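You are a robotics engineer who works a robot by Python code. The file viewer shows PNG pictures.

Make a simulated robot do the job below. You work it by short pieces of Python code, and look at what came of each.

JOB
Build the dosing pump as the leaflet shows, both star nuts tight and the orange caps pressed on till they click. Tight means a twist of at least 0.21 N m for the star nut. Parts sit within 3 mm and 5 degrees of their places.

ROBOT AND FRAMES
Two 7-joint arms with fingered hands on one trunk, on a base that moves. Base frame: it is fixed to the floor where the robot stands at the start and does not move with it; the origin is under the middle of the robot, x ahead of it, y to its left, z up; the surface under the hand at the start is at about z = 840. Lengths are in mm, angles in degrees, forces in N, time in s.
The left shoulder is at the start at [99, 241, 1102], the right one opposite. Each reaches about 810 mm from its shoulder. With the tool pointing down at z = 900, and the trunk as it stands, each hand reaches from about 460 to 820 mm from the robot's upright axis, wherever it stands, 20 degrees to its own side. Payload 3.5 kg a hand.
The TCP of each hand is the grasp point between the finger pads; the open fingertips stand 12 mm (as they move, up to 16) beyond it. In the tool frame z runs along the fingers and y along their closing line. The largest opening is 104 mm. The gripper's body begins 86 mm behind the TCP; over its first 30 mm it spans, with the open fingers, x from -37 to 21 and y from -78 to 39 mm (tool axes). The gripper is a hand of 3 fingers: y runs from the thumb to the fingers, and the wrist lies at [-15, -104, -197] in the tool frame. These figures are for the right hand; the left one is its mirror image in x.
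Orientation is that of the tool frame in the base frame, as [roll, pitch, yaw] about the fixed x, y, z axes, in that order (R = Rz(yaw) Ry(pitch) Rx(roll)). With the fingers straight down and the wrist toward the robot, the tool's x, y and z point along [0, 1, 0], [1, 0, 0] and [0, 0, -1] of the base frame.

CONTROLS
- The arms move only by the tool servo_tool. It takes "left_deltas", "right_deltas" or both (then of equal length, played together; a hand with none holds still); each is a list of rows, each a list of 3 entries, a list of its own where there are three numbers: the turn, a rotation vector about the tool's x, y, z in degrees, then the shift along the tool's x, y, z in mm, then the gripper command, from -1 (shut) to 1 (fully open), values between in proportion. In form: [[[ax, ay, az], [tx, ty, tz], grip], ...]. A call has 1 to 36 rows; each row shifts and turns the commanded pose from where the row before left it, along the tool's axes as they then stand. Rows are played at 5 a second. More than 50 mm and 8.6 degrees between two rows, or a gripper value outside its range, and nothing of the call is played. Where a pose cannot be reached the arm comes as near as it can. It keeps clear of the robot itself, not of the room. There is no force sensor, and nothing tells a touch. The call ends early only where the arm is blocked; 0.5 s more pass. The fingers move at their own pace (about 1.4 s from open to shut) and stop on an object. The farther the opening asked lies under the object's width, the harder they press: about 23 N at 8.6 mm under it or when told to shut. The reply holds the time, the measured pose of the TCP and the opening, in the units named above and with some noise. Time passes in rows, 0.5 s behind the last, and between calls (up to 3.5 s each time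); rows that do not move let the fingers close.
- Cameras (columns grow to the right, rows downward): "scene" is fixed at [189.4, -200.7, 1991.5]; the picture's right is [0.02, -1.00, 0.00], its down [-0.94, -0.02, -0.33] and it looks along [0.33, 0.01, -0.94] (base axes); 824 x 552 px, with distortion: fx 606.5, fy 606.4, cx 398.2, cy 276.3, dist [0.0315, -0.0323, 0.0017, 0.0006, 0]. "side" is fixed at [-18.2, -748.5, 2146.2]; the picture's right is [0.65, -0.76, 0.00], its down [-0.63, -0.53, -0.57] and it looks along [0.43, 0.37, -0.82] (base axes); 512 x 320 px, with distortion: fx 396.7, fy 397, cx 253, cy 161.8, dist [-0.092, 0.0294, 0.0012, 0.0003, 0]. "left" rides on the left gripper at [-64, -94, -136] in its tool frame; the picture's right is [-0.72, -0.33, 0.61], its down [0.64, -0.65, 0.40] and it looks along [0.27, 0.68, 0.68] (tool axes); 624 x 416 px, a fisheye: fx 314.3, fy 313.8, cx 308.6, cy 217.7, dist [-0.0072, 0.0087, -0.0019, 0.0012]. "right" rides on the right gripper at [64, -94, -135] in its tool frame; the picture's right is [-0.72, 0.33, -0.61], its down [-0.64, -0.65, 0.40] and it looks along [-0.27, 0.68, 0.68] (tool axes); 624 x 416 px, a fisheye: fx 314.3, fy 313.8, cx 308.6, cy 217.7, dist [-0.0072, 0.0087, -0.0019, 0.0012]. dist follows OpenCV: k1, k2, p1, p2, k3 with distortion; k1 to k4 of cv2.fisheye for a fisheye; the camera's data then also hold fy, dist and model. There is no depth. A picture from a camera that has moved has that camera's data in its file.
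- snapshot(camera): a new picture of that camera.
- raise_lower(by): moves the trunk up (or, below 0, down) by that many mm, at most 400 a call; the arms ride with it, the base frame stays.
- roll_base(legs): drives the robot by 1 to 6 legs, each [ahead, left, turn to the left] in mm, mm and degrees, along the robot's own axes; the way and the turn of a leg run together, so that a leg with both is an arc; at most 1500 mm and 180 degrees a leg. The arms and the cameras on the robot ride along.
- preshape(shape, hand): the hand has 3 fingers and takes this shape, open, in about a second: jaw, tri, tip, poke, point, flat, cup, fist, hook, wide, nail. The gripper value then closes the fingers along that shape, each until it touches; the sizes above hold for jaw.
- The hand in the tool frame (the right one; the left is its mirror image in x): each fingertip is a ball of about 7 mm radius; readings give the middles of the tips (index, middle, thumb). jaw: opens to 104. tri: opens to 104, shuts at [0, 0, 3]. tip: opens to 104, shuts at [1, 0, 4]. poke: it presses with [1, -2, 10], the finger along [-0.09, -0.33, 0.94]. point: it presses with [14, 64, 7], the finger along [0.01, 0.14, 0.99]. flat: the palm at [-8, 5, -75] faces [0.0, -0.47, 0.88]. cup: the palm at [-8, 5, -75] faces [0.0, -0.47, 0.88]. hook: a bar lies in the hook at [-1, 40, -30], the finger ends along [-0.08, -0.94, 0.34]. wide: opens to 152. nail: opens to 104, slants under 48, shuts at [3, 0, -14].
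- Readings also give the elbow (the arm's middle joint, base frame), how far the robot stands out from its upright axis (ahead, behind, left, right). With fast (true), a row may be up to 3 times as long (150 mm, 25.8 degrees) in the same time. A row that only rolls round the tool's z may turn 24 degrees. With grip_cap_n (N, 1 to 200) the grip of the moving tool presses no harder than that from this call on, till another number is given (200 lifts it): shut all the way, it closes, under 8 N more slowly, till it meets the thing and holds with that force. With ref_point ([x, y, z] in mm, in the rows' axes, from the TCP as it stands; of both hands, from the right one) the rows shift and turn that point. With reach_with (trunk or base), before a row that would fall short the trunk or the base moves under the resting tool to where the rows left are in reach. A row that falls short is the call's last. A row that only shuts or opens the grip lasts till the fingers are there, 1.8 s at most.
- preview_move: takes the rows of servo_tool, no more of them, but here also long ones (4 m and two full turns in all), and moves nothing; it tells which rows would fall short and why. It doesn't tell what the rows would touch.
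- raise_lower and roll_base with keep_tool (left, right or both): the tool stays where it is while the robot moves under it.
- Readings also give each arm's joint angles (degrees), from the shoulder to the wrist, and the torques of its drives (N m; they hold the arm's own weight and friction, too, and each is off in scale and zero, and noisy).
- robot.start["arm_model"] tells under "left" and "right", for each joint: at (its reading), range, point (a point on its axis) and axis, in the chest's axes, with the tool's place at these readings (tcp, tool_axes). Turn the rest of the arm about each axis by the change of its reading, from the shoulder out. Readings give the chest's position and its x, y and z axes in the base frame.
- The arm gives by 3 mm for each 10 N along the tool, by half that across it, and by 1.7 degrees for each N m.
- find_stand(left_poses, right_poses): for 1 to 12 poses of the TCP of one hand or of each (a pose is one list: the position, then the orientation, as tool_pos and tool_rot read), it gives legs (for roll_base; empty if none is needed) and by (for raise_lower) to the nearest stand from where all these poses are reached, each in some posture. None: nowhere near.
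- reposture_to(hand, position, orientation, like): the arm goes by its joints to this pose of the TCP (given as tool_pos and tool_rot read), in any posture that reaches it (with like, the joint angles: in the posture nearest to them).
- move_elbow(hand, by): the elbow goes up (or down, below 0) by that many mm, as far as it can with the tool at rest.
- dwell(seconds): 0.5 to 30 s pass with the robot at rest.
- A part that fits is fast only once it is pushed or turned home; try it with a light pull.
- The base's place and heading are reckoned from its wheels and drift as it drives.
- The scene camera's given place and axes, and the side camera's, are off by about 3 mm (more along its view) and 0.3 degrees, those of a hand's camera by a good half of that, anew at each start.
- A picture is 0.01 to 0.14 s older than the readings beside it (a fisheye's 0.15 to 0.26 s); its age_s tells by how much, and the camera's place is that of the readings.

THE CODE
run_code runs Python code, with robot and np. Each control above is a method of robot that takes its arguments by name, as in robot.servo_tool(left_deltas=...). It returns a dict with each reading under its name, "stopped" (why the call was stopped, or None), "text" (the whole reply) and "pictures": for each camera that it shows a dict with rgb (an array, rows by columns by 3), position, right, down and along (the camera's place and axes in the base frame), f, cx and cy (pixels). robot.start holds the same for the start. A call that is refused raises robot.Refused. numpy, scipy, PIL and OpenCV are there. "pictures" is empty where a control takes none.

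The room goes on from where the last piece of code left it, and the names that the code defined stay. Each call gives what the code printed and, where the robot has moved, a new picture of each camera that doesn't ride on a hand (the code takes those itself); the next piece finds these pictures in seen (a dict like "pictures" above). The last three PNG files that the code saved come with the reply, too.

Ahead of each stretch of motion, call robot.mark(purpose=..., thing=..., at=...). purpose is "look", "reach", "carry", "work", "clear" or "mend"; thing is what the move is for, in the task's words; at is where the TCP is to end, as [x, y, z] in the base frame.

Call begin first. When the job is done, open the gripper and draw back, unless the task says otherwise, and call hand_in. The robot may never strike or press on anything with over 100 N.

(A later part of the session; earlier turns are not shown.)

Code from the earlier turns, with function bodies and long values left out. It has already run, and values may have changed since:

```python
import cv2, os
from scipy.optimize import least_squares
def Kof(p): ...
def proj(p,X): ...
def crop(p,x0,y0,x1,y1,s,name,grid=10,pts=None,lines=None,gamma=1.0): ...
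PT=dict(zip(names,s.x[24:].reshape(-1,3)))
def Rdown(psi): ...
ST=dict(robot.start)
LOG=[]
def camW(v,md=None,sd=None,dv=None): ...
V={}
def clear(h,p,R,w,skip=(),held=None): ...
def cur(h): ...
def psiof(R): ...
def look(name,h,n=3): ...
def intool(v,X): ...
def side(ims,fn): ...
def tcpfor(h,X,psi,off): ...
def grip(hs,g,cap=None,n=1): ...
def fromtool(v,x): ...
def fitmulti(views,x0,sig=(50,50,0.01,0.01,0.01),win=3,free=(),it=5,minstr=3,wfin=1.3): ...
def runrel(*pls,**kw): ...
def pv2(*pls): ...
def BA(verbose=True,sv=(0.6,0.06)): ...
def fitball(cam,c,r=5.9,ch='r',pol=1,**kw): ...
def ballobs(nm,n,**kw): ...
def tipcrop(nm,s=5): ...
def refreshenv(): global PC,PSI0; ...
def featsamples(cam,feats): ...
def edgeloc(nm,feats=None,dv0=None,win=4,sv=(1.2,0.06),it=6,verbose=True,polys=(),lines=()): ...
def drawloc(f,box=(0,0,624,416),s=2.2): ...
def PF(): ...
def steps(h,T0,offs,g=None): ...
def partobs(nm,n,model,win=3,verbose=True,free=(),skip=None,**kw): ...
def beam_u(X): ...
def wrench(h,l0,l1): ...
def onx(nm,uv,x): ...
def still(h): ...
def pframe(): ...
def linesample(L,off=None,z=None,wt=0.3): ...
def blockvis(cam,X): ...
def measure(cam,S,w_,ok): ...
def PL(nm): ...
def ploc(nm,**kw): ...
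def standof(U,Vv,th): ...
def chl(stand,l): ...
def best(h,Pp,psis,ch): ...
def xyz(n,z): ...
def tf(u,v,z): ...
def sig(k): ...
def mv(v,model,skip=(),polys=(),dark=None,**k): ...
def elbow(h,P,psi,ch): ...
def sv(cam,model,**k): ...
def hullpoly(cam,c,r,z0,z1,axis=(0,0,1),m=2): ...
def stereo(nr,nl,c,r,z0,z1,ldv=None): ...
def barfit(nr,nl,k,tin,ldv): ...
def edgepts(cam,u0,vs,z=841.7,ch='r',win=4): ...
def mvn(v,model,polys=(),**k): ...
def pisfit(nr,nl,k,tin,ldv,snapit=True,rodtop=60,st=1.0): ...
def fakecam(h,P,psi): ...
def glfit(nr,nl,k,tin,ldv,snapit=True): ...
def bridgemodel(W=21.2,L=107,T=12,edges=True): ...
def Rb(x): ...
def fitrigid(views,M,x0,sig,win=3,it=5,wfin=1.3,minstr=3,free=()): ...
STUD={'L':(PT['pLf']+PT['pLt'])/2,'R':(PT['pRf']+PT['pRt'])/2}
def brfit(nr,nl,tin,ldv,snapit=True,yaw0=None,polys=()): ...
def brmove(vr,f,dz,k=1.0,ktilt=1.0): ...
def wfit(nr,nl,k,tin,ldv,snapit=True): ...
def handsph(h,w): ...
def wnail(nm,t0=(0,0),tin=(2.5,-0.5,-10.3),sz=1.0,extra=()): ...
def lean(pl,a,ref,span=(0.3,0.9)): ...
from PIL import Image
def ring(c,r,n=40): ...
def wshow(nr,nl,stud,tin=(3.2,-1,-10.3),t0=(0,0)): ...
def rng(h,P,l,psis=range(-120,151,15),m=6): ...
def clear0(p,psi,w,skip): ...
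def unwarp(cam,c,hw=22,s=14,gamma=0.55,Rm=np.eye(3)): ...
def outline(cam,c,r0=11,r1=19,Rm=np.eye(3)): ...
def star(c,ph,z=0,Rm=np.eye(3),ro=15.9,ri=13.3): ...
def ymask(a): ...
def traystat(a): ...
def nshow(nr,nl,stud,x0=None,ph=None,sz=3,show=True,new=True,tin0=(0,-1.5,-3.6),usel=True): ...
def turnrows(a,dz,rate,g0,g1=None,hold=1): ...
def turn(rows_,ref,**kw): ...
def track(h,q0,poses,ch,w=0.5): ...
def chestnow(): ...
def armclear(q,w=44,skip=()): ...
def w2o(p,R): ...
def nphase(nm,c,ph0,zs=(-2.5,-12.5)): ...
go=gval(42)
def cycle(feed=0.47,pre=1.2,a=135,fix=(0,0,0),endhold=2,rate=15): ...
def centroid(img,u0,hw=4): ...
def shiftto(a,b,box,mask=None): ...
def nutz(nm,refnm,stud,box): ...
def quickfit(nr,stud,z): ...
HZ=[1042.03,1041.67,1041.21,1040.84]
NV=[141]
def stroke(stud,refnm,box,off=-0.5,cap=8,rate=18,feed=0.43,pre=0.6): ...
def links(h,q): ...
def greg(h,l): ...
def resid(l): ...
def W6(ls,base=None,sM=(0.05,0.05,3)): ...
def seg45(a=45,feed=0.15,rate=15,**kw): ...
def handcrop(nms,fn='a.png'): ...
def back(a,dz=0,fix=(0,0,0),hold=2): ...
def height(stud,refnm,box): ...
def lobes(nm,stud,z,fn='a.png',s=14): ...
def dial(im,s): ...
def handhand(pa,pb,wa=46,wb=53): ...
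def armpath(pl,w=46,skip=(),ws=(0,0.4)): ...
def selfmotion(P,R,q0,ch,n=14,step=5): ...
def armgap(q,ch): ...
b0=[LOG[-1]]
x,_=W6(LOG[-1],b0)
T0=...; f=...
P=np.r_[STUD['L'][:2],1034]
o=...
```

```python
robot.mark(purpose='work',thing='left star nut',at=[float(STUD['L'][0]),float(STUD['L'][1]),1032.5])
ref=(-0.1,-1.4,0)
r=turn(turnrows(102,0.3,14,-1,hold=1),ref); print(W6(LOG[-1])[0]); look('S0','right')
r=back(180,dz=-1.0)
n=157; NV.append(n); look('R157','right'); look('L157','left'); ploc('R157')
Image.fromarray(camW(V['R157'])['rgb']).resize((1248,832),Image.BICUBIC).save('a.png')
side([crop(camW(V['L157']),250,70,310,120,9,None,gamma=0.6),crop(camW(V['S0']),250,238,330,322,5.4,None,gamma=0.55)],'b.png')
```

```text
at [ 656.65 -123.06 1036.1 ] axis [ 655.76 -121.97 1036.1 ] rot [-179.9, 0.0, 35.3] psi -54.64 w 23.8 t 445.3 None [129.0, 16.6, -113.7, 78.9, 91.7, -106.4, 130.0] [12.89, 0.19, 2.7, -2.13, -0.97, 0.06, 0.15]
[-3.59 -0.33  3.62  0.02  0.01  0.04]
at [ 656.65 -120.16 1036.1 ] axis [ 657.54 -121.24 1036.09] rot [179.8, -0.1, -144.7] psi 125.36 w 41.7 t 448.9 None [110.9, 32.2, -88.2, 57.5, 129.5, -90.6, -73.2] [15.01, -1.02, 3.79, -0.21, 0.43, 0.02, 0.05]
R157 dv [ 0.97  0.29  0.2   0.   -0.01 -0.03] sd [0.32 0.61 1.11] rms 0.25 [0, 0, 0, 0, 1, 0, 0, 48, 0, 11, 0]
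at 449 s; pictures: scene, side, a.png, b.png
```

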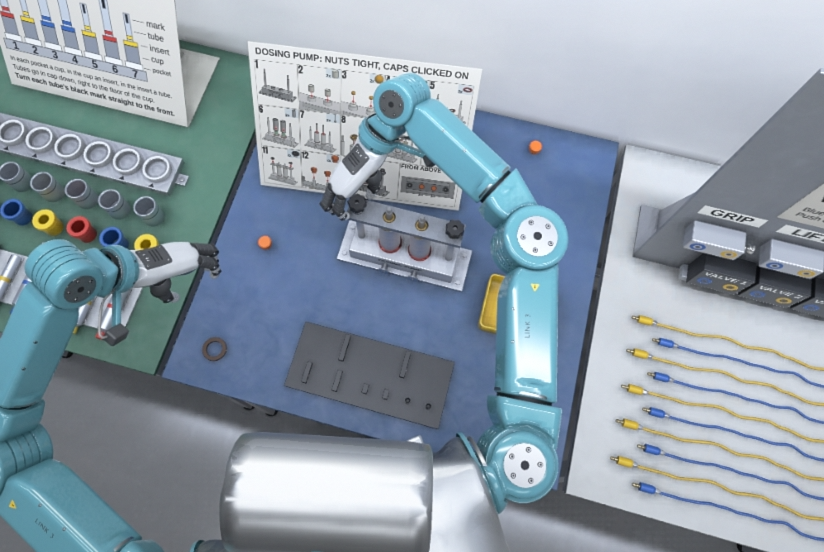

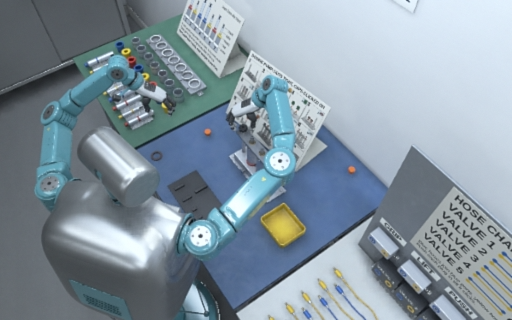

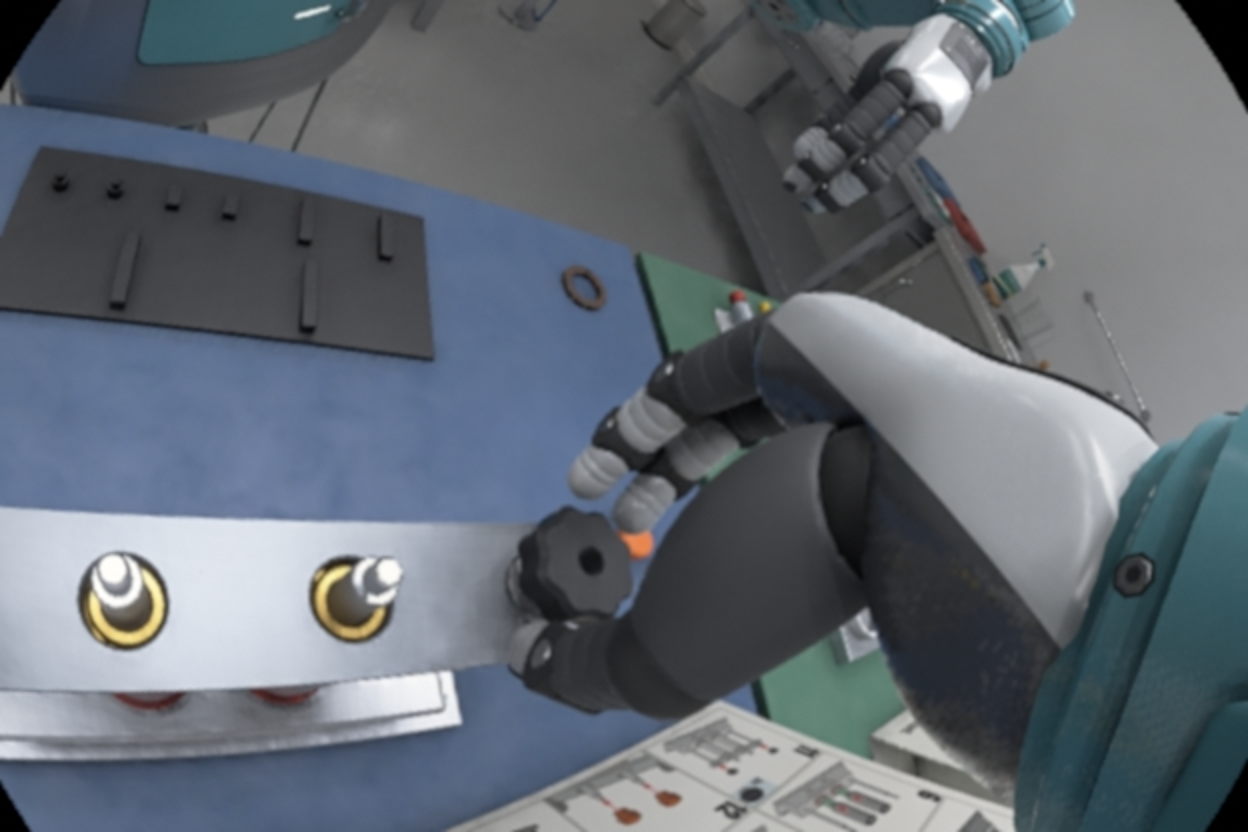

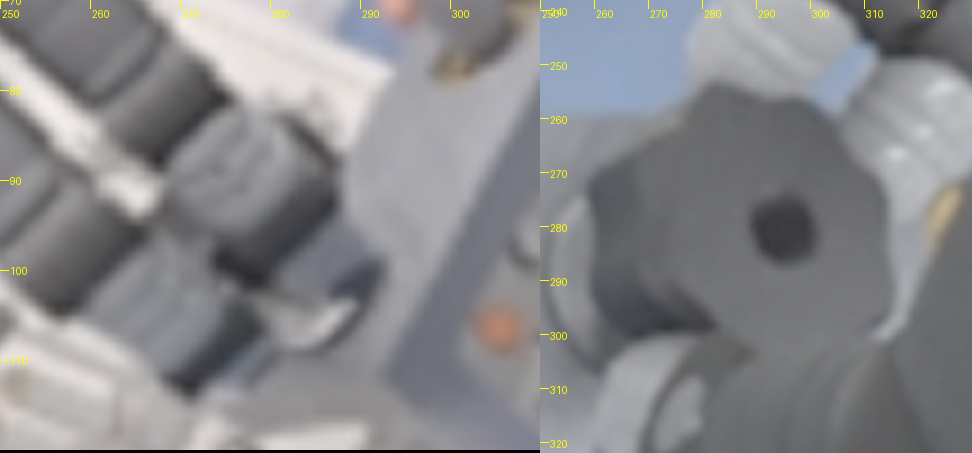

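```python
MK=[(np.r_[PT['barL'][:2],1042.7],9),(np.r_[PT['barR'][:2],1042.7],9),(np.r_[PT['barL'][:2],1011],26),(np.r_[PT['barR'][:2],1011],26)]
def relloc(nm,refnm,MK=MK):
    """camera shift of view nm such that the marks sit as in refnm"""
    c0=camW(V[refnm]); c1=dict(camW(V[nm])); U=[]
    for X,hw in MK:
        u0=proj(c0,X[None])[0]; u1=proj(c1,X[None])[0]; x0,y0=np.round(u0).astype(int)
        A=c0['rgb'][y0-hw:y0+hw+1,x0-hw:x0+hw+1].astype(np.float32).mean(2); B=c1['rgb'].astype(np.float32).mean(2)
        Wm=np.array([[1,0,x0-hw+u1[0]-u0[0]],[0,1,y0-hw+u1[1]-u0[1]]],np.float32); _,Wm=cv2.findTransformECC(A,B,Wm,cv2.MOTION_TRANSLATION,(3,100,1e-6),None,3)
        U.append(u0+Wm[:,2]-[x0-hw,y0-hw])
    X=np.array([m[0] for m in MK]); U=np.array(U); p0=np.array(c1['position'])
    so=least_squares(lambda d:(proj(dict(c1,position=p0+d),X)-U).ravel(),np.zeros(3)); return dict(c1,position=p0+so.x),so.x,np.abs(so.fun).max()
def nutzR(nm,refnm,stud):
    cam,d,e=relloc(nm,refnm); z0=HZ[-1] if HZ else 1041
    f=fitmulti([dict(cam=cam,model=[('c',3.9,0,-1,'y','far')],vis=None,polys=(),dark=None,minstr=2)],np.r_[STUD[stud][:2],z0,0,0],sig=(0.01,0.01,5,0.01,0.01),win=4)
    f2=fitmulti([dict(cam=camW(V[nm]),model=[('c',3.9,0,-1,'y','far')],vis=None,polys=(),dark=None,minstr=2)],np.r_[f['x'][:3]-d,0,0],sig=(3,3,0.01,0.01,0.01),win=3)
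    return f['x'][2],intool(V[nm],f2['x'][:3]),d,e
HZ=[]; z,ti,d,e=nutzR('R157','R157','L'); HZ=[round(float(z),2)]; print(z,ti,d,e)
def strokeL(ti,a=180):
    fix=np.clip(0.5*(ti-np.array([-0.2,-1.6,-4.0])),-0.6,0.6)
    rw=cycle(feed=0.57*a/180,pre=0.5,a=a,fix=tuple(float(x) for x in fix),rate=20)
    t=robot.preview_move(right_deltas=rw)['text']; assert t.startswith('every'),t
    r=turn(rw,ref,grip_cap_n=9); n=NV[-1]+1; NV.append(n); look('R%d'%n,'right')
    z,ti,d,e=nutzR('R%d'%n,'R157','L'); HZ.append(round(float(z),2)); print('   height',HZ[-1],'step',round(HZ[-2]-HZ[-1],2),'tool',ti,d,round(e,2))
    return ti,r['stopped'] is None
for k in range(2):
    ti,ok=strokeL(ti)
    if not ok: break
handcrop(['R%d'%n for n in NV[-3:]])
```

```text
1041.930692880072 [ 0.57 -1.38 -5.19] [-0.   -0.   -0.03] 0.027216531023839252
at [ 656.95 -118.86 1035.8 ] axis [ 657.83 -119.95 1035.79] rot [179.6, -0.1, -145.2] psi 124.86 w 41.1 t 455.7 None [111.7, 32.6, -90.0, 58.3, 130.8, -89.4, -73.1] [15.56, -1.53, 3.84, -0.1, 0.43, 0.02, 0.09]
   height 1041.05 step 0.88 tool [-0.45 -1.96 -4.93] [ 0.52 -0.65 -0.26] 0.24
at [ 656.45 -120.26 1033.2 ] axis [ 657.34 -121.34 1033.19] rot [179.6, 0.0, -144.7] psi 125.36 w 41.8 t 462.3 None [113.1, 32.4, -91.8, 57.8, 132.3, -89.6, -74.0] [15.71, -1.52, 3.77, -0.06, 0.45, 0.02, 0.07]
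   height 1040.56 step 0.49 tool [ 0.14 -1.34 -4.12] [1.47 0.27 2.27] 0.09
at 462 s; pictures: scene, side, a.png
```

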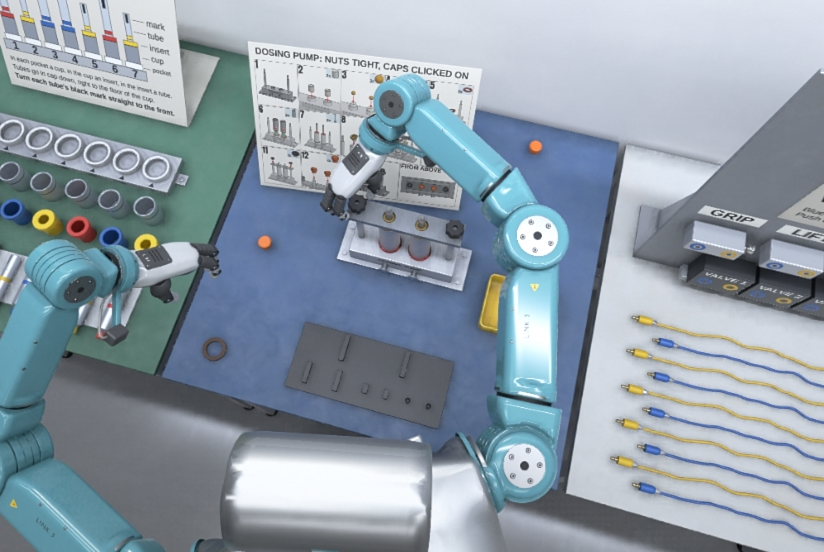

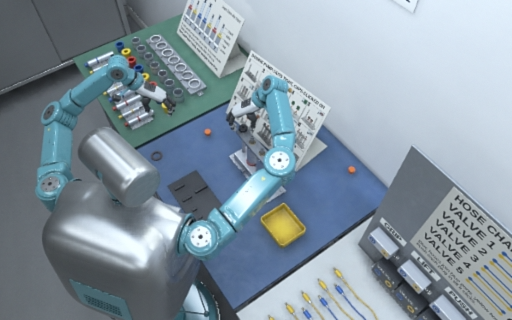

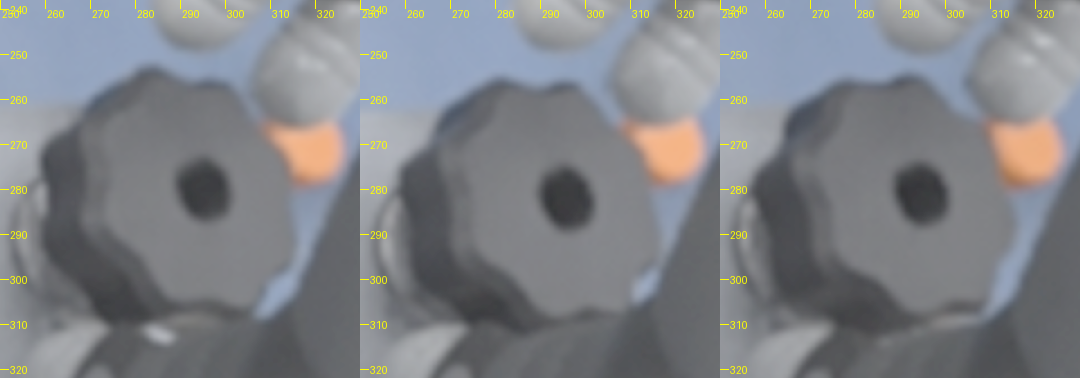

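```python
for k in range(4):
    ti,ok=strokeL(ti)
    if not ok or HZ[-2]-HZ[-1]<0.2 or HZ[-1]<1038.2: break
handcrop(['R%d'%n for n in NV[-4:]]); print(HZ)
```

```text
at [ 656.05 -121.86 1035.1 ] axis [ 656.94 -122.94 1035.1 ] rot [180.0, 0.3, -144.8] psi 125.26 w 40.5 t 469.1 None [112.4, 32.9, -91.2, 58.8, 131.5, -89.1, -73.6] [15.61, -1.32, 4.0, -0.12, 0.48, 0.04, 0.05]
   height 1039.65 step 0.91 tool [-1.36 -1.03 -3.22] [0.74 0.34 1.02] 0.41
at [ 656.45 -121.46 1034.6 ] axis [ 657.34 -122.54 1034.6 ] rot [180.0, 0.2, -144.9] psi 125.16 w 42.8 t 476.2 None [111.6, 32.8, -90.5, 58.4, 130.9, -89.1, -73.7] [15.28, -1.15, 4.06, -0.32, 0.48, 0.03, 0.06]
   height 1039.11 step 0.54 tool [-0.42 -0.18 -3.86] [ 1.14 -0.2   0.34] 0.34
at [ 656.65 -119.16 1032.5 ] axis [ 657.53 -120.24 1032.5 ] rot [-179.9, 0.2, -144.9] psi 125.16 w 40.4 t 483.2 None [113.7, 32.7, -93.3, 58.8, 133.0, -88.3, -74.0] [15.62, -1.54, 3.96, -0.27, 0.43, -0.02, 0.09]
   height 1038.27 step 0.84 tool [-0.76 -1.49 -2.96] [ 0.61 -0.89  1.55] 0.36
at [ 657.25 -119.16 1031.7 ] axis [ 658.13 -120.24 1031.7 ] rot [179.9, 0.1, -145.0] psi 125.06 w 41.5 t 490.3 None [111.9, 32.6, -91.1, 58.3, 131.4, -88.9, -73.7] [15.7, -0.3, 3.94, -0.13, 0.49, -0.01, 0.06]
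   height 1038.24 step 0.03 tool [ 0.11 -1.94 -4.45] [ 0.3  -0.94  1.35] 0.15
[1041.93, 1041.05, 1040.56, 1039.65, 1039.11, 1038.27, 1038.24]
at 490 s; pictures: scene, side, a.png
```

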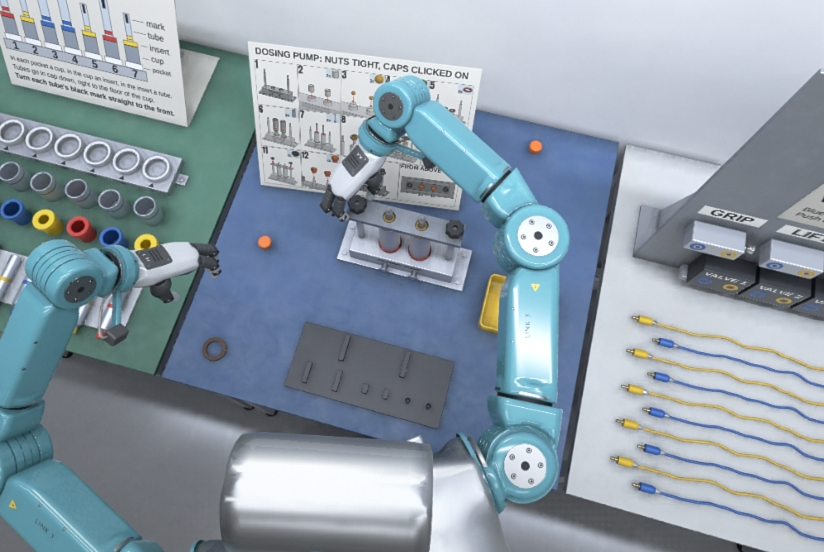

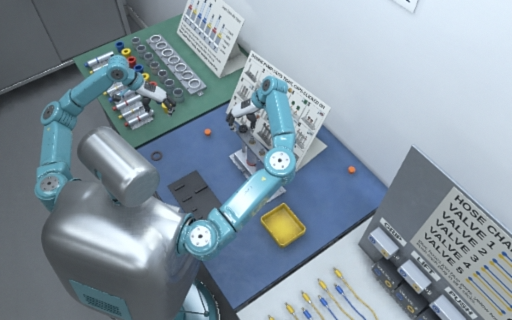

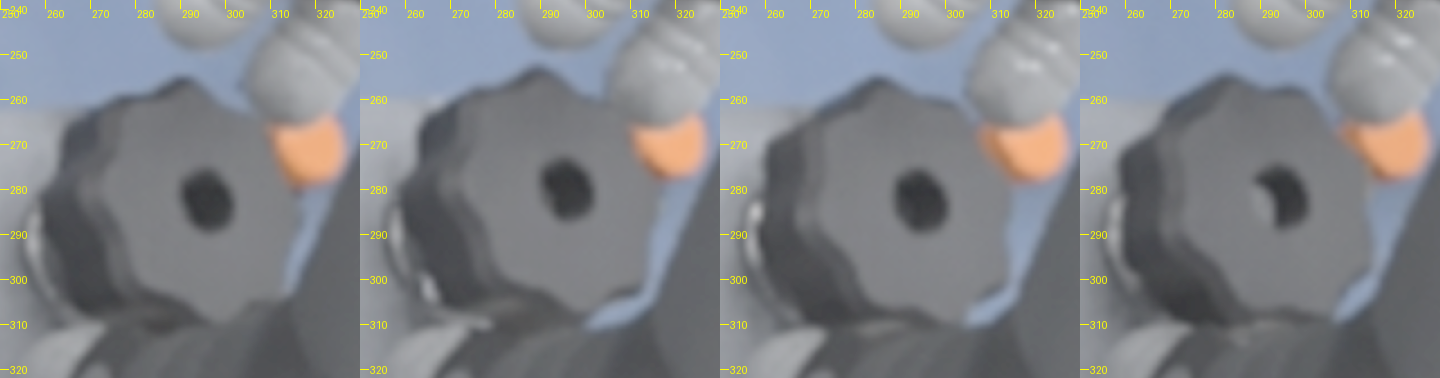

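```python
tight=False
for it in range(2):
    r=grip(['right'],-1,cap=10); look('S0','right'); nms=['S0']
    for k in range(2 if it==0 else 3):
        x=seg45(90 if it==0 else 60,0.3 if it==0 else 0.2,18); look('S%d'%(k+1),'right'); nms.append('S%d'%(k+1))
        if x[5]>0.16: tight=True; break
    handcrop(nms,'ab'[it]+'.png')
    if tight or it==1: break
    r=back(180); n=NV[-1]+1; NV.append(n); look('R%d'%n,'right')
    z,ti,d,e=nutzR('R%d'%n,'R157','L'); HZ.append(round(float(z),2)); print('   height',HZ[-1],'tool',ti)
```

```text
right w 28.3 [[8.8, 20.1, 3.7], [-8.5, 17.8, 3.6], [-0.4, -25.4, 2.9]] [ 656.85 -118.96 1032.1 ] [179.9, 0.1, -145.0] t 491.6
at [ 658.95 -120.75 1031.7 ] axis [ 657.86 -121.64 1031.69] rot [179.8, -0.2, 125.2] psi 35.26 w 24.4 t 493.3 None [134.0, 44.3, -115.2, 104.6, 83.7, -57.2, 51.4] [12.2, -3.04, 5.38, -0.86, -0.05, 0.71, 0.24]
   wrench [ 0.81 -3.    0.58  0.    0.02  0.13]
at [ 657.55 -123.45 1031.2 ] axis [ 656.67 -122.37 1031.2 ] rot [-179.9, -0.3, 35.0] psi -54.94 w 23.9 t 494.8 None [132.7, 14.5, -121.3, 79.4, 97.0, -100.7, 130.4] [14.37, 0.34, 3.39, -3.15, -1.42, 0.14, 0.39]
   wrench [-4.62 -1.76  0.35  0.02  0.03  0.2 ]
at 495 s; pictures: scene, side, a.png
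```

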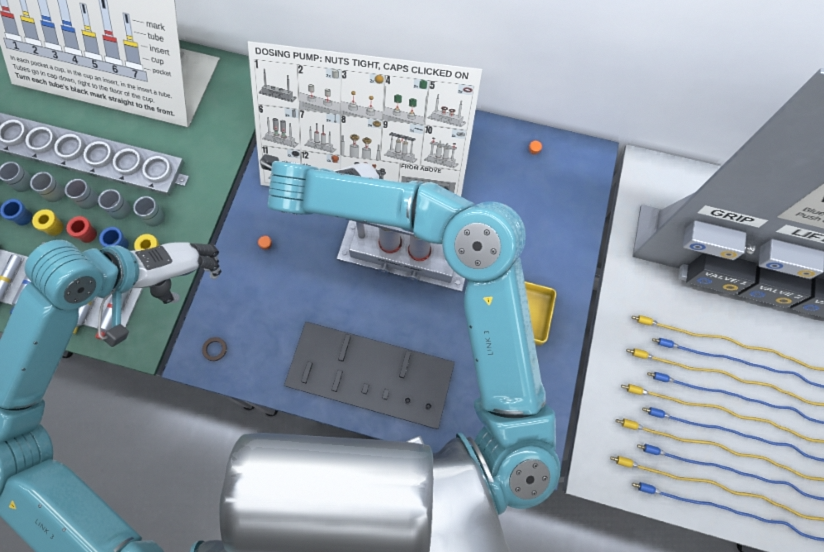

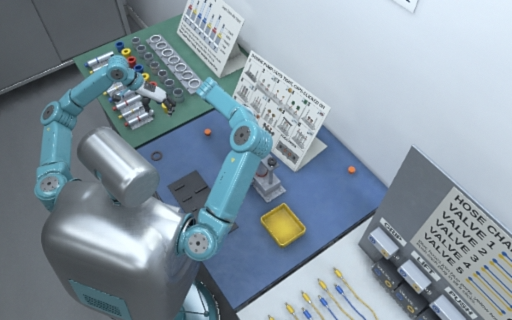

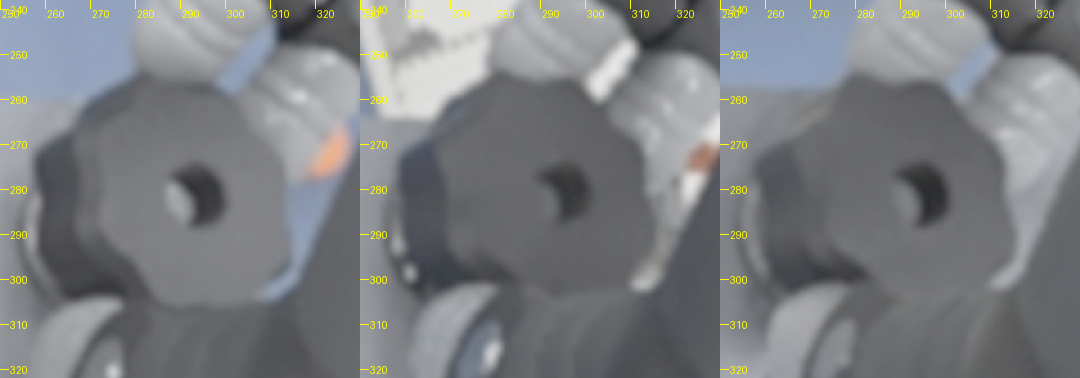

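```python
def lobes(nm,stud,z,fn='a.png',s=14):
    v=V[nm]; cam=camW(v)
    f=fitmulti([mvn(v,[('c',3.9,0,-1,'y','far')],minstr=2)],np.r_[fromtool(v,(-0.3,-2,-4))[:2],z,0,0],sig=(6,6,0.01,0.01,0.01),win=4); c=f['x'][:3]
    zz=fromtool(v,(0,0,0))[2]
    d=c-cam['position']; 
    im=dial(unwarp(cam,c-[0,0,1.2],hw=22,s=s,gamma=0.5),s)
    if fn: im.save(fn)
    return im
side([lobes(n,'L',1037.0,None,s=10) for n in ('S0','S1','S2')],'a.png')
```

```text
at 495 s; pictures: a.png
```

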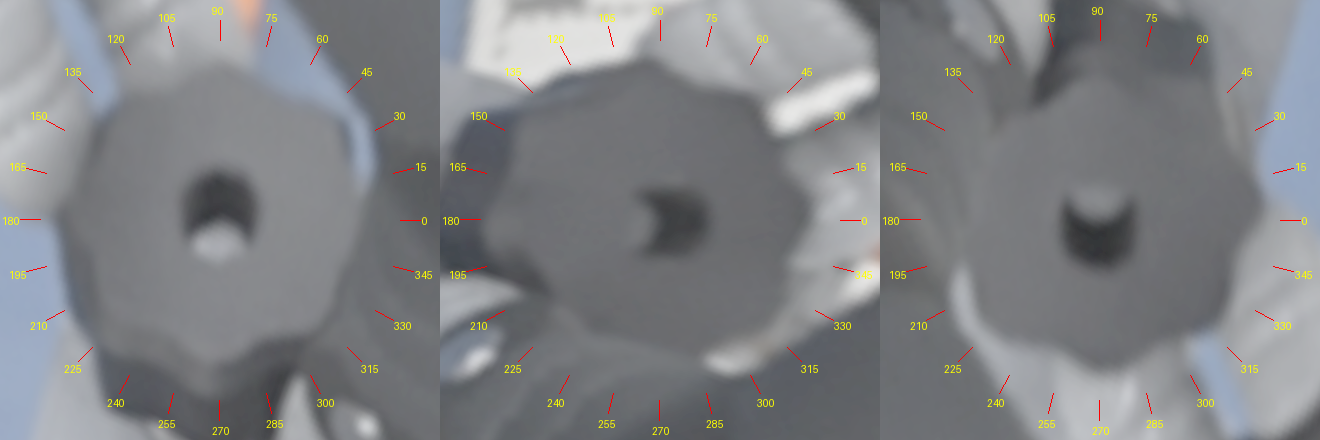

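```python
lh=LOG[-1]
r=back(104); print('free',W6(LOG[-1])[0]); n=NV[-1]+1; NV.append(n); look('R%d'%n,'right'); look('L%d'%n,'left'); ploc('R%d'%n)
bx=(300,70,350,130)
for nm in ('L156','L%d'%n): print(nm,nutz(nm,'L156','L',bx))
print('right nut',nutz('L%d'%n,'L156','R',(320,30,360,70)))
side([crop(camW(V[k]),262,78,298,114,14,None,gamma=0.6) for k in ('L156','L%d'%n)]+[crop(camW(V['L%d'%n]),310,2,346,38,14,None,gamma=0.6)],'a.png')
side([lobes('R149','R',1037.0,None,s=12),lobes('R%d'%n,'L',1037.0,None,s=12)],'b.png')
print(intool(V['R%d'%n],np.r_[STUD['L'][:2],1037]))
```

```text
at [ 660.05 -120.45 1031.  ] axis [ 659.2  -121.57 1030.99] rot [179.8, -0.1, 138.9] psi 48.96 w 41.9 t 498.1 None [131.0, 46.5, -112.8, 101.1, 92.2, -52.7, 30.2] [12.84, -2.96, 4.92, -1.19, -0.13, 0.26, 0.06]
free [ 0.4  -0.07 -0.23  0.02  0.02  0.05]
R164 dv [ 0.55 -0.44 -0.5  -0.   -0.   -0.02] sd [0.31 0.16 0.83] rms 0.15 [24, 24, 0, 0, 49, 0, 32, 0, 30, 27, 0]
L156 (np.float64(1041.5887580015049), array(0.06), array([0., 0.], dtype=float32))
L164 (np.float64(1037.3589452461404), array(0.13), array([ 0.12, -0.51], dtype=float32))
right nut (np.float64(1029.7416475817631), array(-1.15), array([ 0.15, -0.53], dtype=float32))
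[ 0.66 -2.84 -6.32]
at 498 s; pictures: scene, side, a.png, b.png
```

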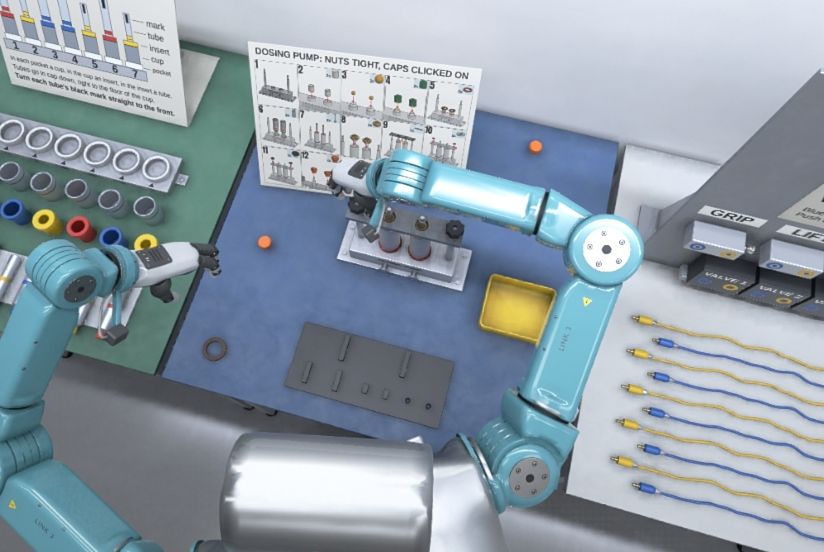

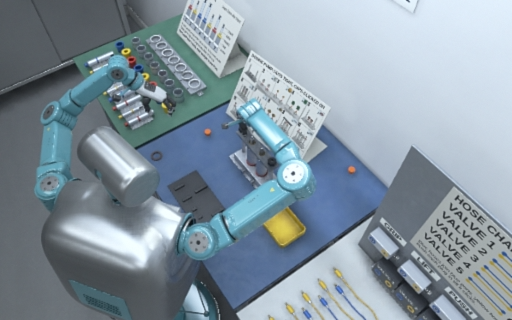

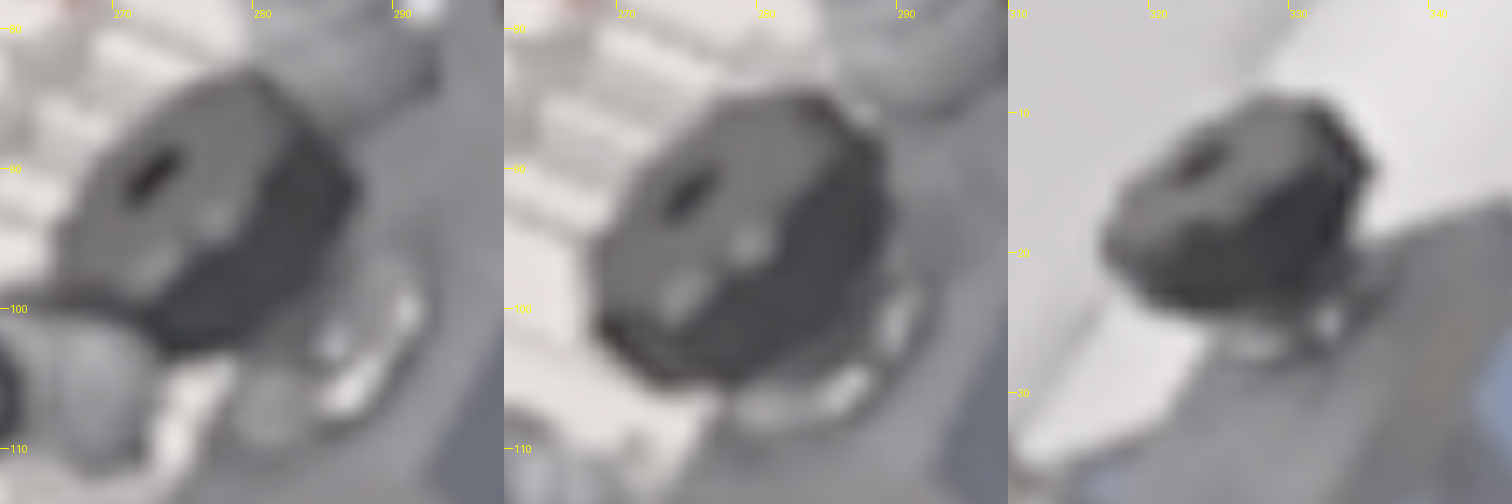

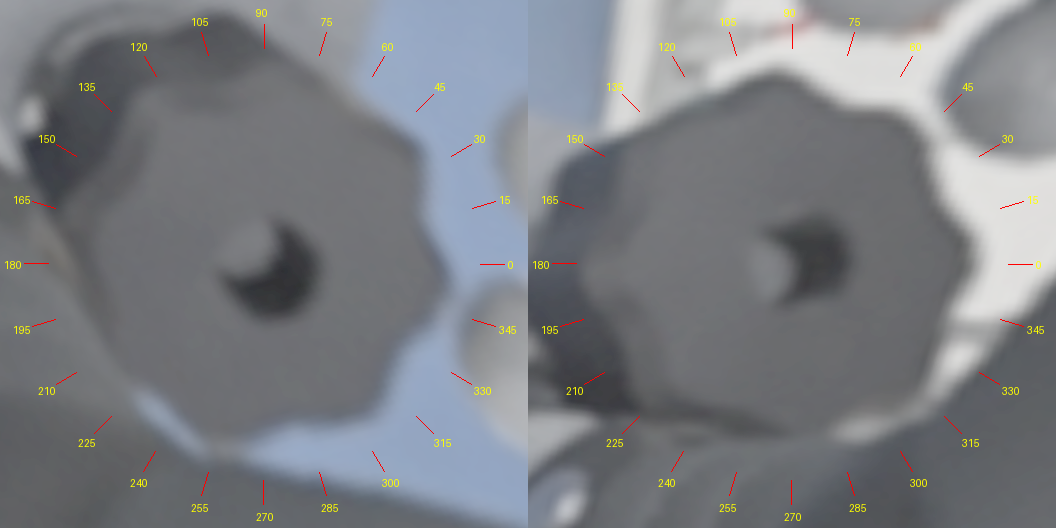

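```python
r=turn([[[0,0,-1],[0.5,-0.9,-1.8],go],[[0,0,0],[0,0,0],-1.0]],ref,grip_cap_n=16)
look('S0','right'); nms=['S0']; print('gripped',W6(LOG[-1])[0]); ref=(0.1,-1.7,0)
for k in range(4):
    x=seg45(25,0.08,8.5); look('S%d'%(k+1),'right'); nms.append('S%d'%(k+1))
    if x[5]>0.25: break
side([lobes(n,'L',1037.0,None,s=7) for n in nms],'a.png')
```

```text
at [ 657.45 -121.46 1032.7 ] axis [ 656.63 -122.59 1032.69] rot [179.8, -0.1, 140.0] psi 50.06 w 24.2 t 499.7 None [131.0, 46.9, -112.5, 101.2, 93.0, -52.8, 28.7] [12.38, -2.65, 5.08, -1.83, -0.23, 0.4, -0.01]
gripped [-1.09 -0.54 -0.   -0.   -0.02 -0.01]
at [ 657.45 -121.26 1032.9 ] axis [ 655.87 -121.88 1032.9 ] rot [180.0, -0.4, 115.0] psi 25.06 w 22.0 t 500.9 None [135.8, 41.3, -117.2, 105.4, 80.9, -61.5, 64.8] [12.59, -2.83, 5.39, -1.86, -0.42, 0.33, 0.07]
   wrench [-0.3  -1.14 -0.53  0.01 -0.    0.04]
at [ 657.85 -121.85 1032.9 ] axis [ 656.15 -121.76 1032.9 ] rot [180.0, -0.4, 90.2] psi 0.26 w 22.1 t 502.1 None [137.1, 33.1, -119.1, 103.3, 79.8, -74.5, 91.5] [12.82, -1.69, 4.61, -2.55, -0.93, -0.08, 0.18]
   wrench [-2.05 -0.77 -0.05  0.02  0.02  0.15]
at [ 657.75 -122.05 1033.6 ] axis [ 656.25 -121.25 1033.61] rot [-179.8, -0.2, 65.0] psi -24.94 w 22.1 t 503.3 None [136.9, 23.8, -120.5, 95.0, 86.9, -87.1, 111.4] [13.42, -0.71, 3.54, -2.5, -0.99, -0.2, 0.1]
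   wrench [-2.22 -0.18  0.53  0.02  0.02  0.02]
at [ 657.55 -122.15 1033.5 ] axis [ 656.53 -120.79 1033.5 ] rot [-179.9, -0.2, 40.1] psi -49.84 w 22.1 t 504.5 None [133.4, 15.8, -120.5, 82.0, 95.1, -99.4, 127.3] [13.83, -0.25, 3.32, -2.24, -0.67, -0.41, 0.13]
   wrench [-0.65  0.05  0.45  0.02  0.02  0.11]
at 504 s; pictures: scene, side, a.png
```

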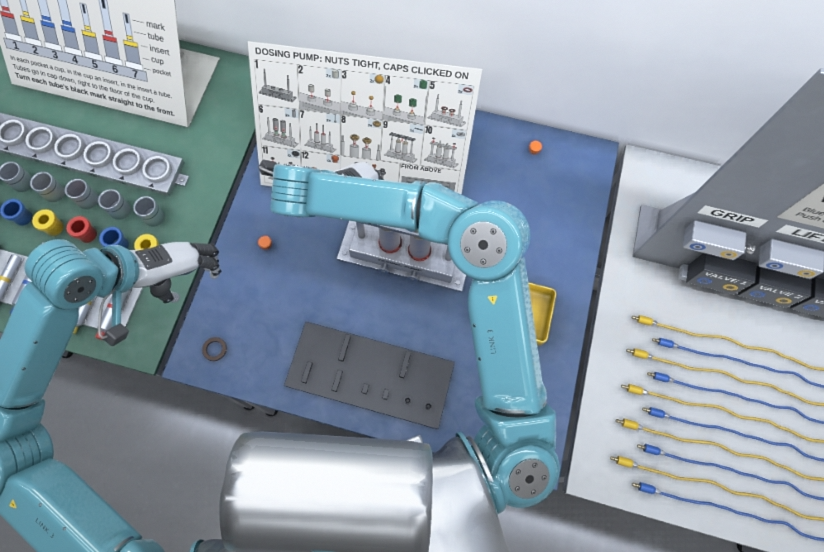

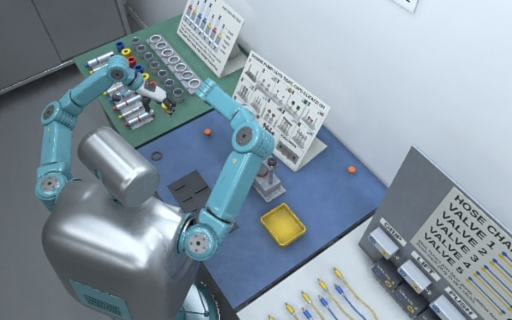

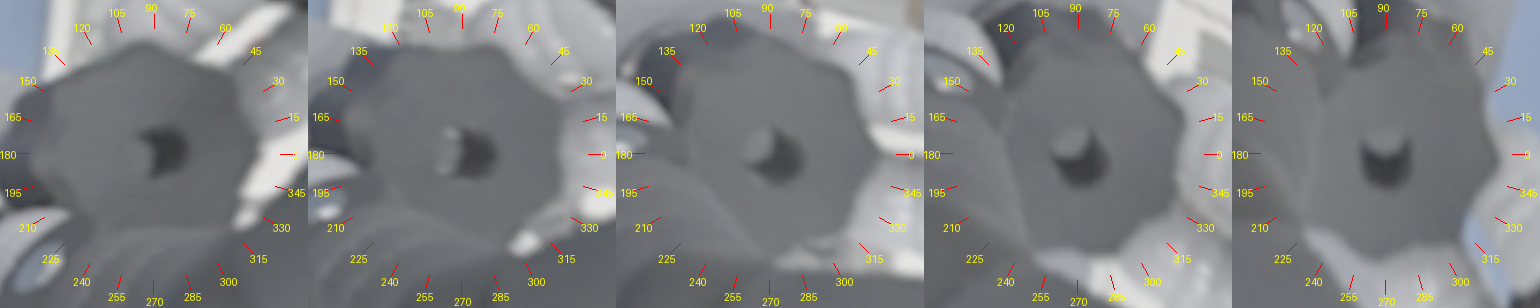

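```python
r=back(135,hold=0); r=grip(['right'],-1,cap=16)
look('S0','right'); nms=['S0']; print('gripped',W6(LOG[-1])[0])
for k in range(4):
    x=seg45(33,0.1,11); look('S%d'%(k+1),'right'); nms.append('S%d'%(k+1))
    if x[5]>0.24: break
side([lobes(n,'L',1037.0,None,s=7) for n in nms],'a.png')
```

```text
at [ 655.75 -119.56 1032.5 ] axis [ 655.51 -121.24 1032.49] rot [179.8, 0.1, 175.2] psi 85.26 w 40.5 t 507.8 None [121.5, 45.9, -101.7, 85.9, 119.8, -60.3, -27.2] [13.47, -2.21, 5.19, -0.7, 0.33, 0.18, 0.06]
right w 24.4 [[8.8, 18.4, 4.5], [-9.8, 18.6, 3.6], [0.2, -21.2, 3.3]] [ 656.25 -120.46 1032.3 ] [-180.0, 0.0, 175.0] t 509.0
gripped [-1.26 -1.38 -0.71 -0.01  0.01 -0.06]
at [ 657.25 -120.36 1032.3 ] axis [ 656.12 -121.63 1032.29] rot [179.8, -0.2, 141.9] psi 51.96 w 22.3 t 510.5 None [131.8, 46.7, -113.6, 100.5, 95.5, -51.6, 25.3] [13.48, -1.93, 6.21, -2.6, -0.71, 0.71, -0.03]
   wrench [-2.96 -0.54 -2.3   0.01  0.01 -0.03]
at [ 657.75 -120.35 1032.1 ] axis [ 656.11 -120.82 1032.09] rot [179.7, -0.4, 109.3] psi 19.36 w 22.2 t 511.6 None [138.5, 39.1, -119.9, 105.8, 80.6, -63.0, 72.1] [12.5, -1.69, 4.49, -2.99, -1.03, -0.18, 0.05]
   wrench [-3.21  0.48 -0.18  0.02  0.01  0.08]
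at [ 658.15 -120.25 1032.9 ] axis [ 656.52 -119.75 1032.9 ] rot [-179.9, -0.3, 76.0] psi -13.94 w 21.8 t 512.7 None [138.5, 27.1, -121.8, 99.3, 84.3, -80.4, 103.6] [14.05, -0.1, 3.3, -3.18, -1.23, -0.8, 0.19]
   wrench [-2.78  2.06 -1.38  0.02  0.03  0.2 ]
at [ 656.65 -122.06 1034.3 ] axis [ 655.56 -120.75 1034.3 ] rot [180.0, -0.2, 43.3] psi -46.64 w 20.2 t 514.2 None [135.8, 15.9, -123.3, 84.4, 96.1, -95.7, 125.6] [14.18, 1.04, 2.96, -2.04, -0.75, -0.46, 0.3]
   wrench [-0.9   0.39  0.64  0.    0.06  0.21]
at 514 s; pictures: scene, side, a.png
```

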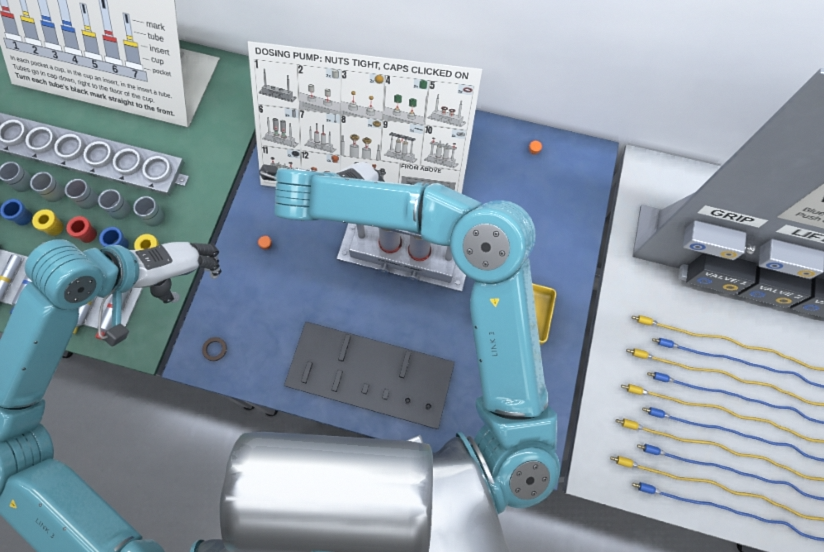

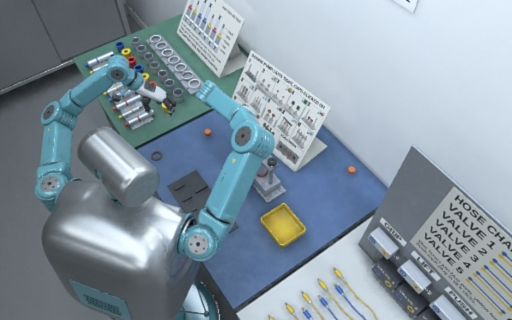

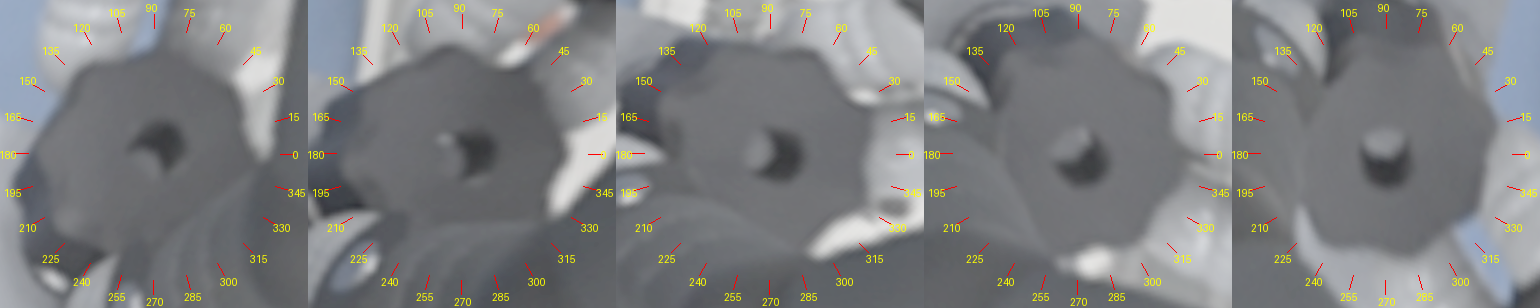

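```python
lh=LOG[-1]; im0=lobes('S4','L',1037.0,None,s=10); handcrop(nms,'b.png')
r=back(62); b0=[LOG[-1]]; print('free',W6(LOG[-1])[0]); look('S5','right'); ploc('S5'); print(intool(V['S5'],np.r_[STUD['L'][:2],1036.7]))
look('L165','left'); print(nutz('L165','L156','L',bx))
side([im0,lobes('S5','L',1037.0,None,s=10)],'a.png')
```

```text
at [ 658.55 -119.75 1033.3 ] axis [ 656.88 -120.1  1033.28] rot [179.5, 0.2, 105.2] psi 15.26 w 40.6 t 516.9 None [137.9, 37.7, -119.7, 105.6, 79.3, -65.9, 77.0] [12.11, -1.81, 4.35, -2.12, -0.35, -0.11, 0.08]
free [-0.33  0.13  0.58  0.   -0.03  0.13]
S5 dv [-0.47 -1.24 -0.81 -0.02  0.   -0.02] sd [0.3  0.17 0.8 ] rms 0.15 [24, 13, 0, 0, 62, 0, 30, 15, 25, 27, 0]
[ 0.06 -0.61 -3.76]
(np.float64(1036.502099002695), array(-0.05), array([ 0.04, -0.06], dtype=float32))
at 517 s; pictures: scene, side, b.png, a.png
```

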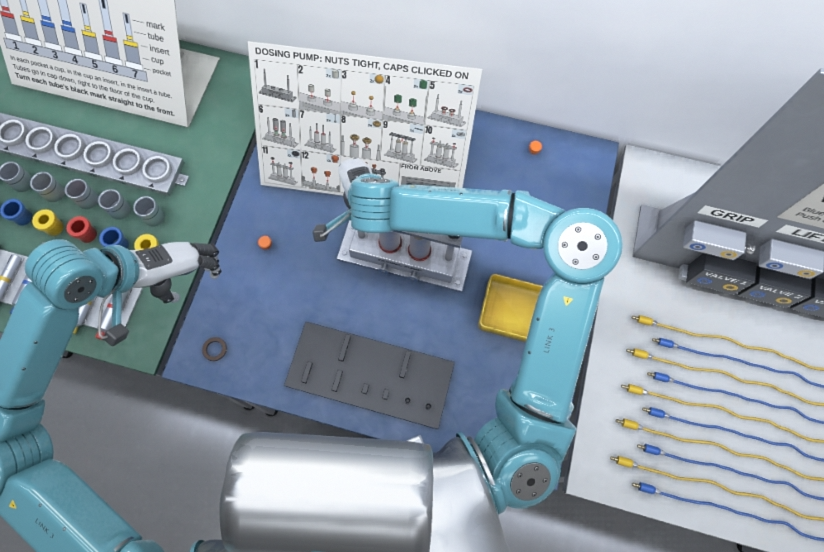

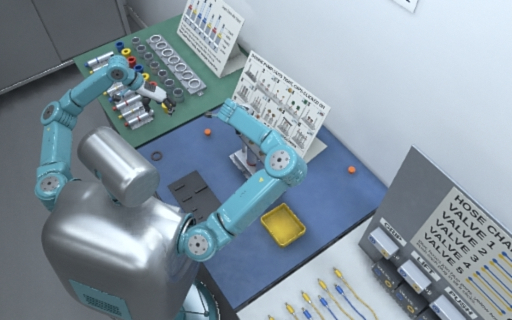

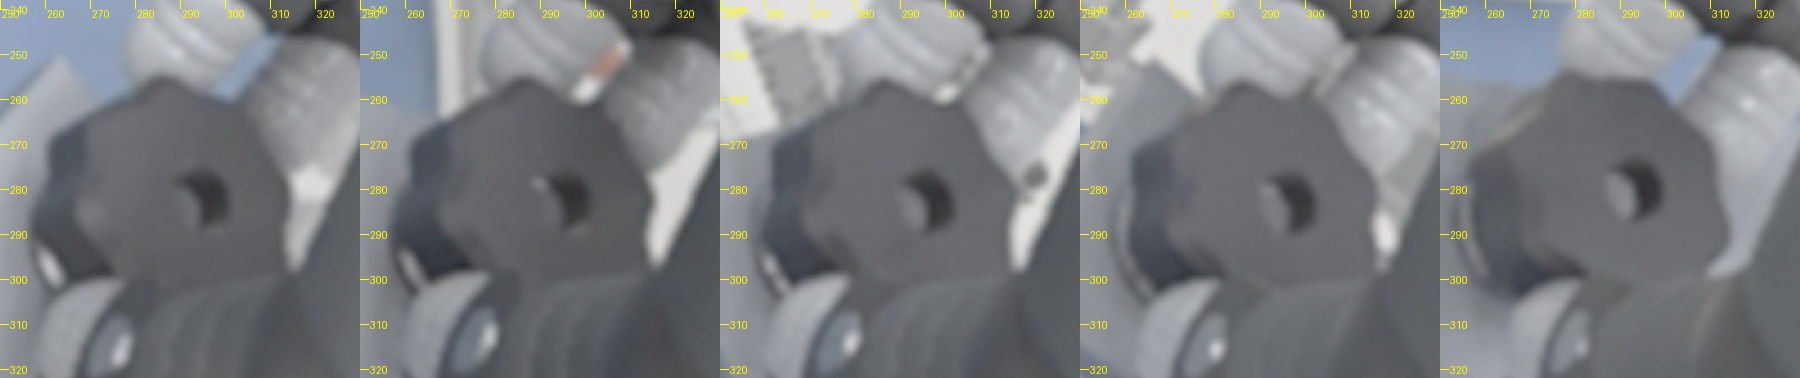

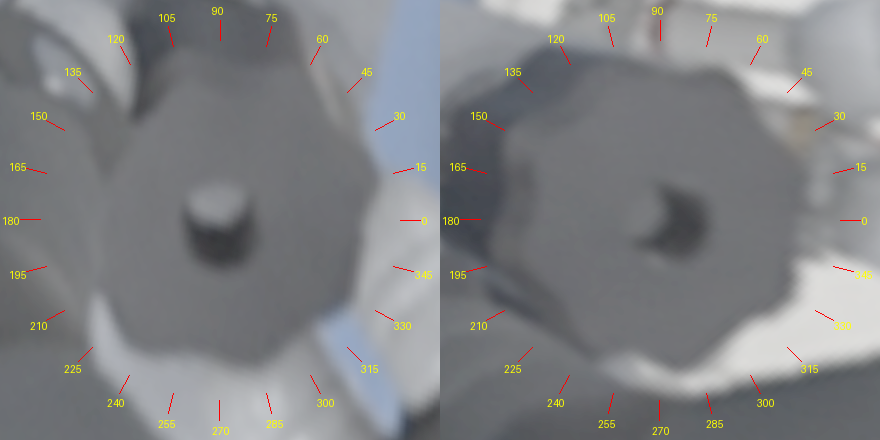

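```python
r=grip(['right'],-1,cap=20); print('gripped',W6(LOG[-1])[0]); b0.append(LOG[-1]); look('S0','right'); nms=['S0']; psi0=psiof(cur('right')[1]); tot=0
for k,a in enumerate((12,7,5,5,4)):
    r=turn([[[0,0,a/2],[0,0,0],-1.0]]*2+[[[0,0,0],[0,0,0],-1.0]],ref); x,sd=W6(LOG[-1],b0); tot+=a; print('   wrench',x,'yaw lag',round(psiof(cur('right')[1])-(psi0-tot),2))
    look('S%d'%(k+1),'right'); nms.append('S%d'%(k+1))
    if x[5]>0.38: break
side([lobes(n,'L',1036.7,None,s=6) for n in nms],'a.png')
```

```text
right w 21.8 [[10.2, 16.4, 3.9], [-9.4, 17.6, 3.4], [0.6, -20.9, 3.6]] [ 658.75 -119.85 1032.9 ] [179.7, 0.1, 105.0] t 518.4
gripped [-1.77 -0.17 -0.43 -0.01 -0.03 -0.01]
at [ 658.35 -119.75 1032.8 ] axis [ 656.64 -119.75 1032.8 ] rot [179.9, -0.2, 93.2] psi 3.26 w 20.8 t 519.3 None [137.9, 33.9, -119.8, 104.2, 79.7, -72.5, 89.0] [13.15, -0.16, 3.64, -1.81, -0.65, -0.57, 0.07]
   wrench [ 0.84  2.09 -0.33 -0.01  0.05  0.04] yaw lag 0.2
at [ 658.65 -120.05 1032.9 ] axis [ 656.96 -119.85 1032.9 ] rot [180.0, -0.2, 86.3] psi -3.64 w 20.5 t 520.1 None [139.3, 30.9, -121.4, 102.6, 81.9, -75.4, 95.2] [13.59, -1.16, 4.27, -2.93, -1.2, -0.26, 0.33]
   wrench [-1.76 -0.41 -1.02  0.02  0.06  0.21] yaw lag 0.3
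at [ 657.35 -121.46 1032.  ] axis [ 655.68 -121.1  1032.  ] rot [179.9, -0.4, 81.2] psi -8.74 w 20.7 t 521.2 None [139.0, 29.2, -121.4, 101.4, 82.7, -78.1, 99.5] [13.41, -1.65, 4.63, -2.52, -0.87, 0.0, 0.59]
   wrench [-0.42 -2.38 -0.46  0.02  0.07  0.46] yaw lag 0.2
at 521 s; pictures: scene, side, a.png
```

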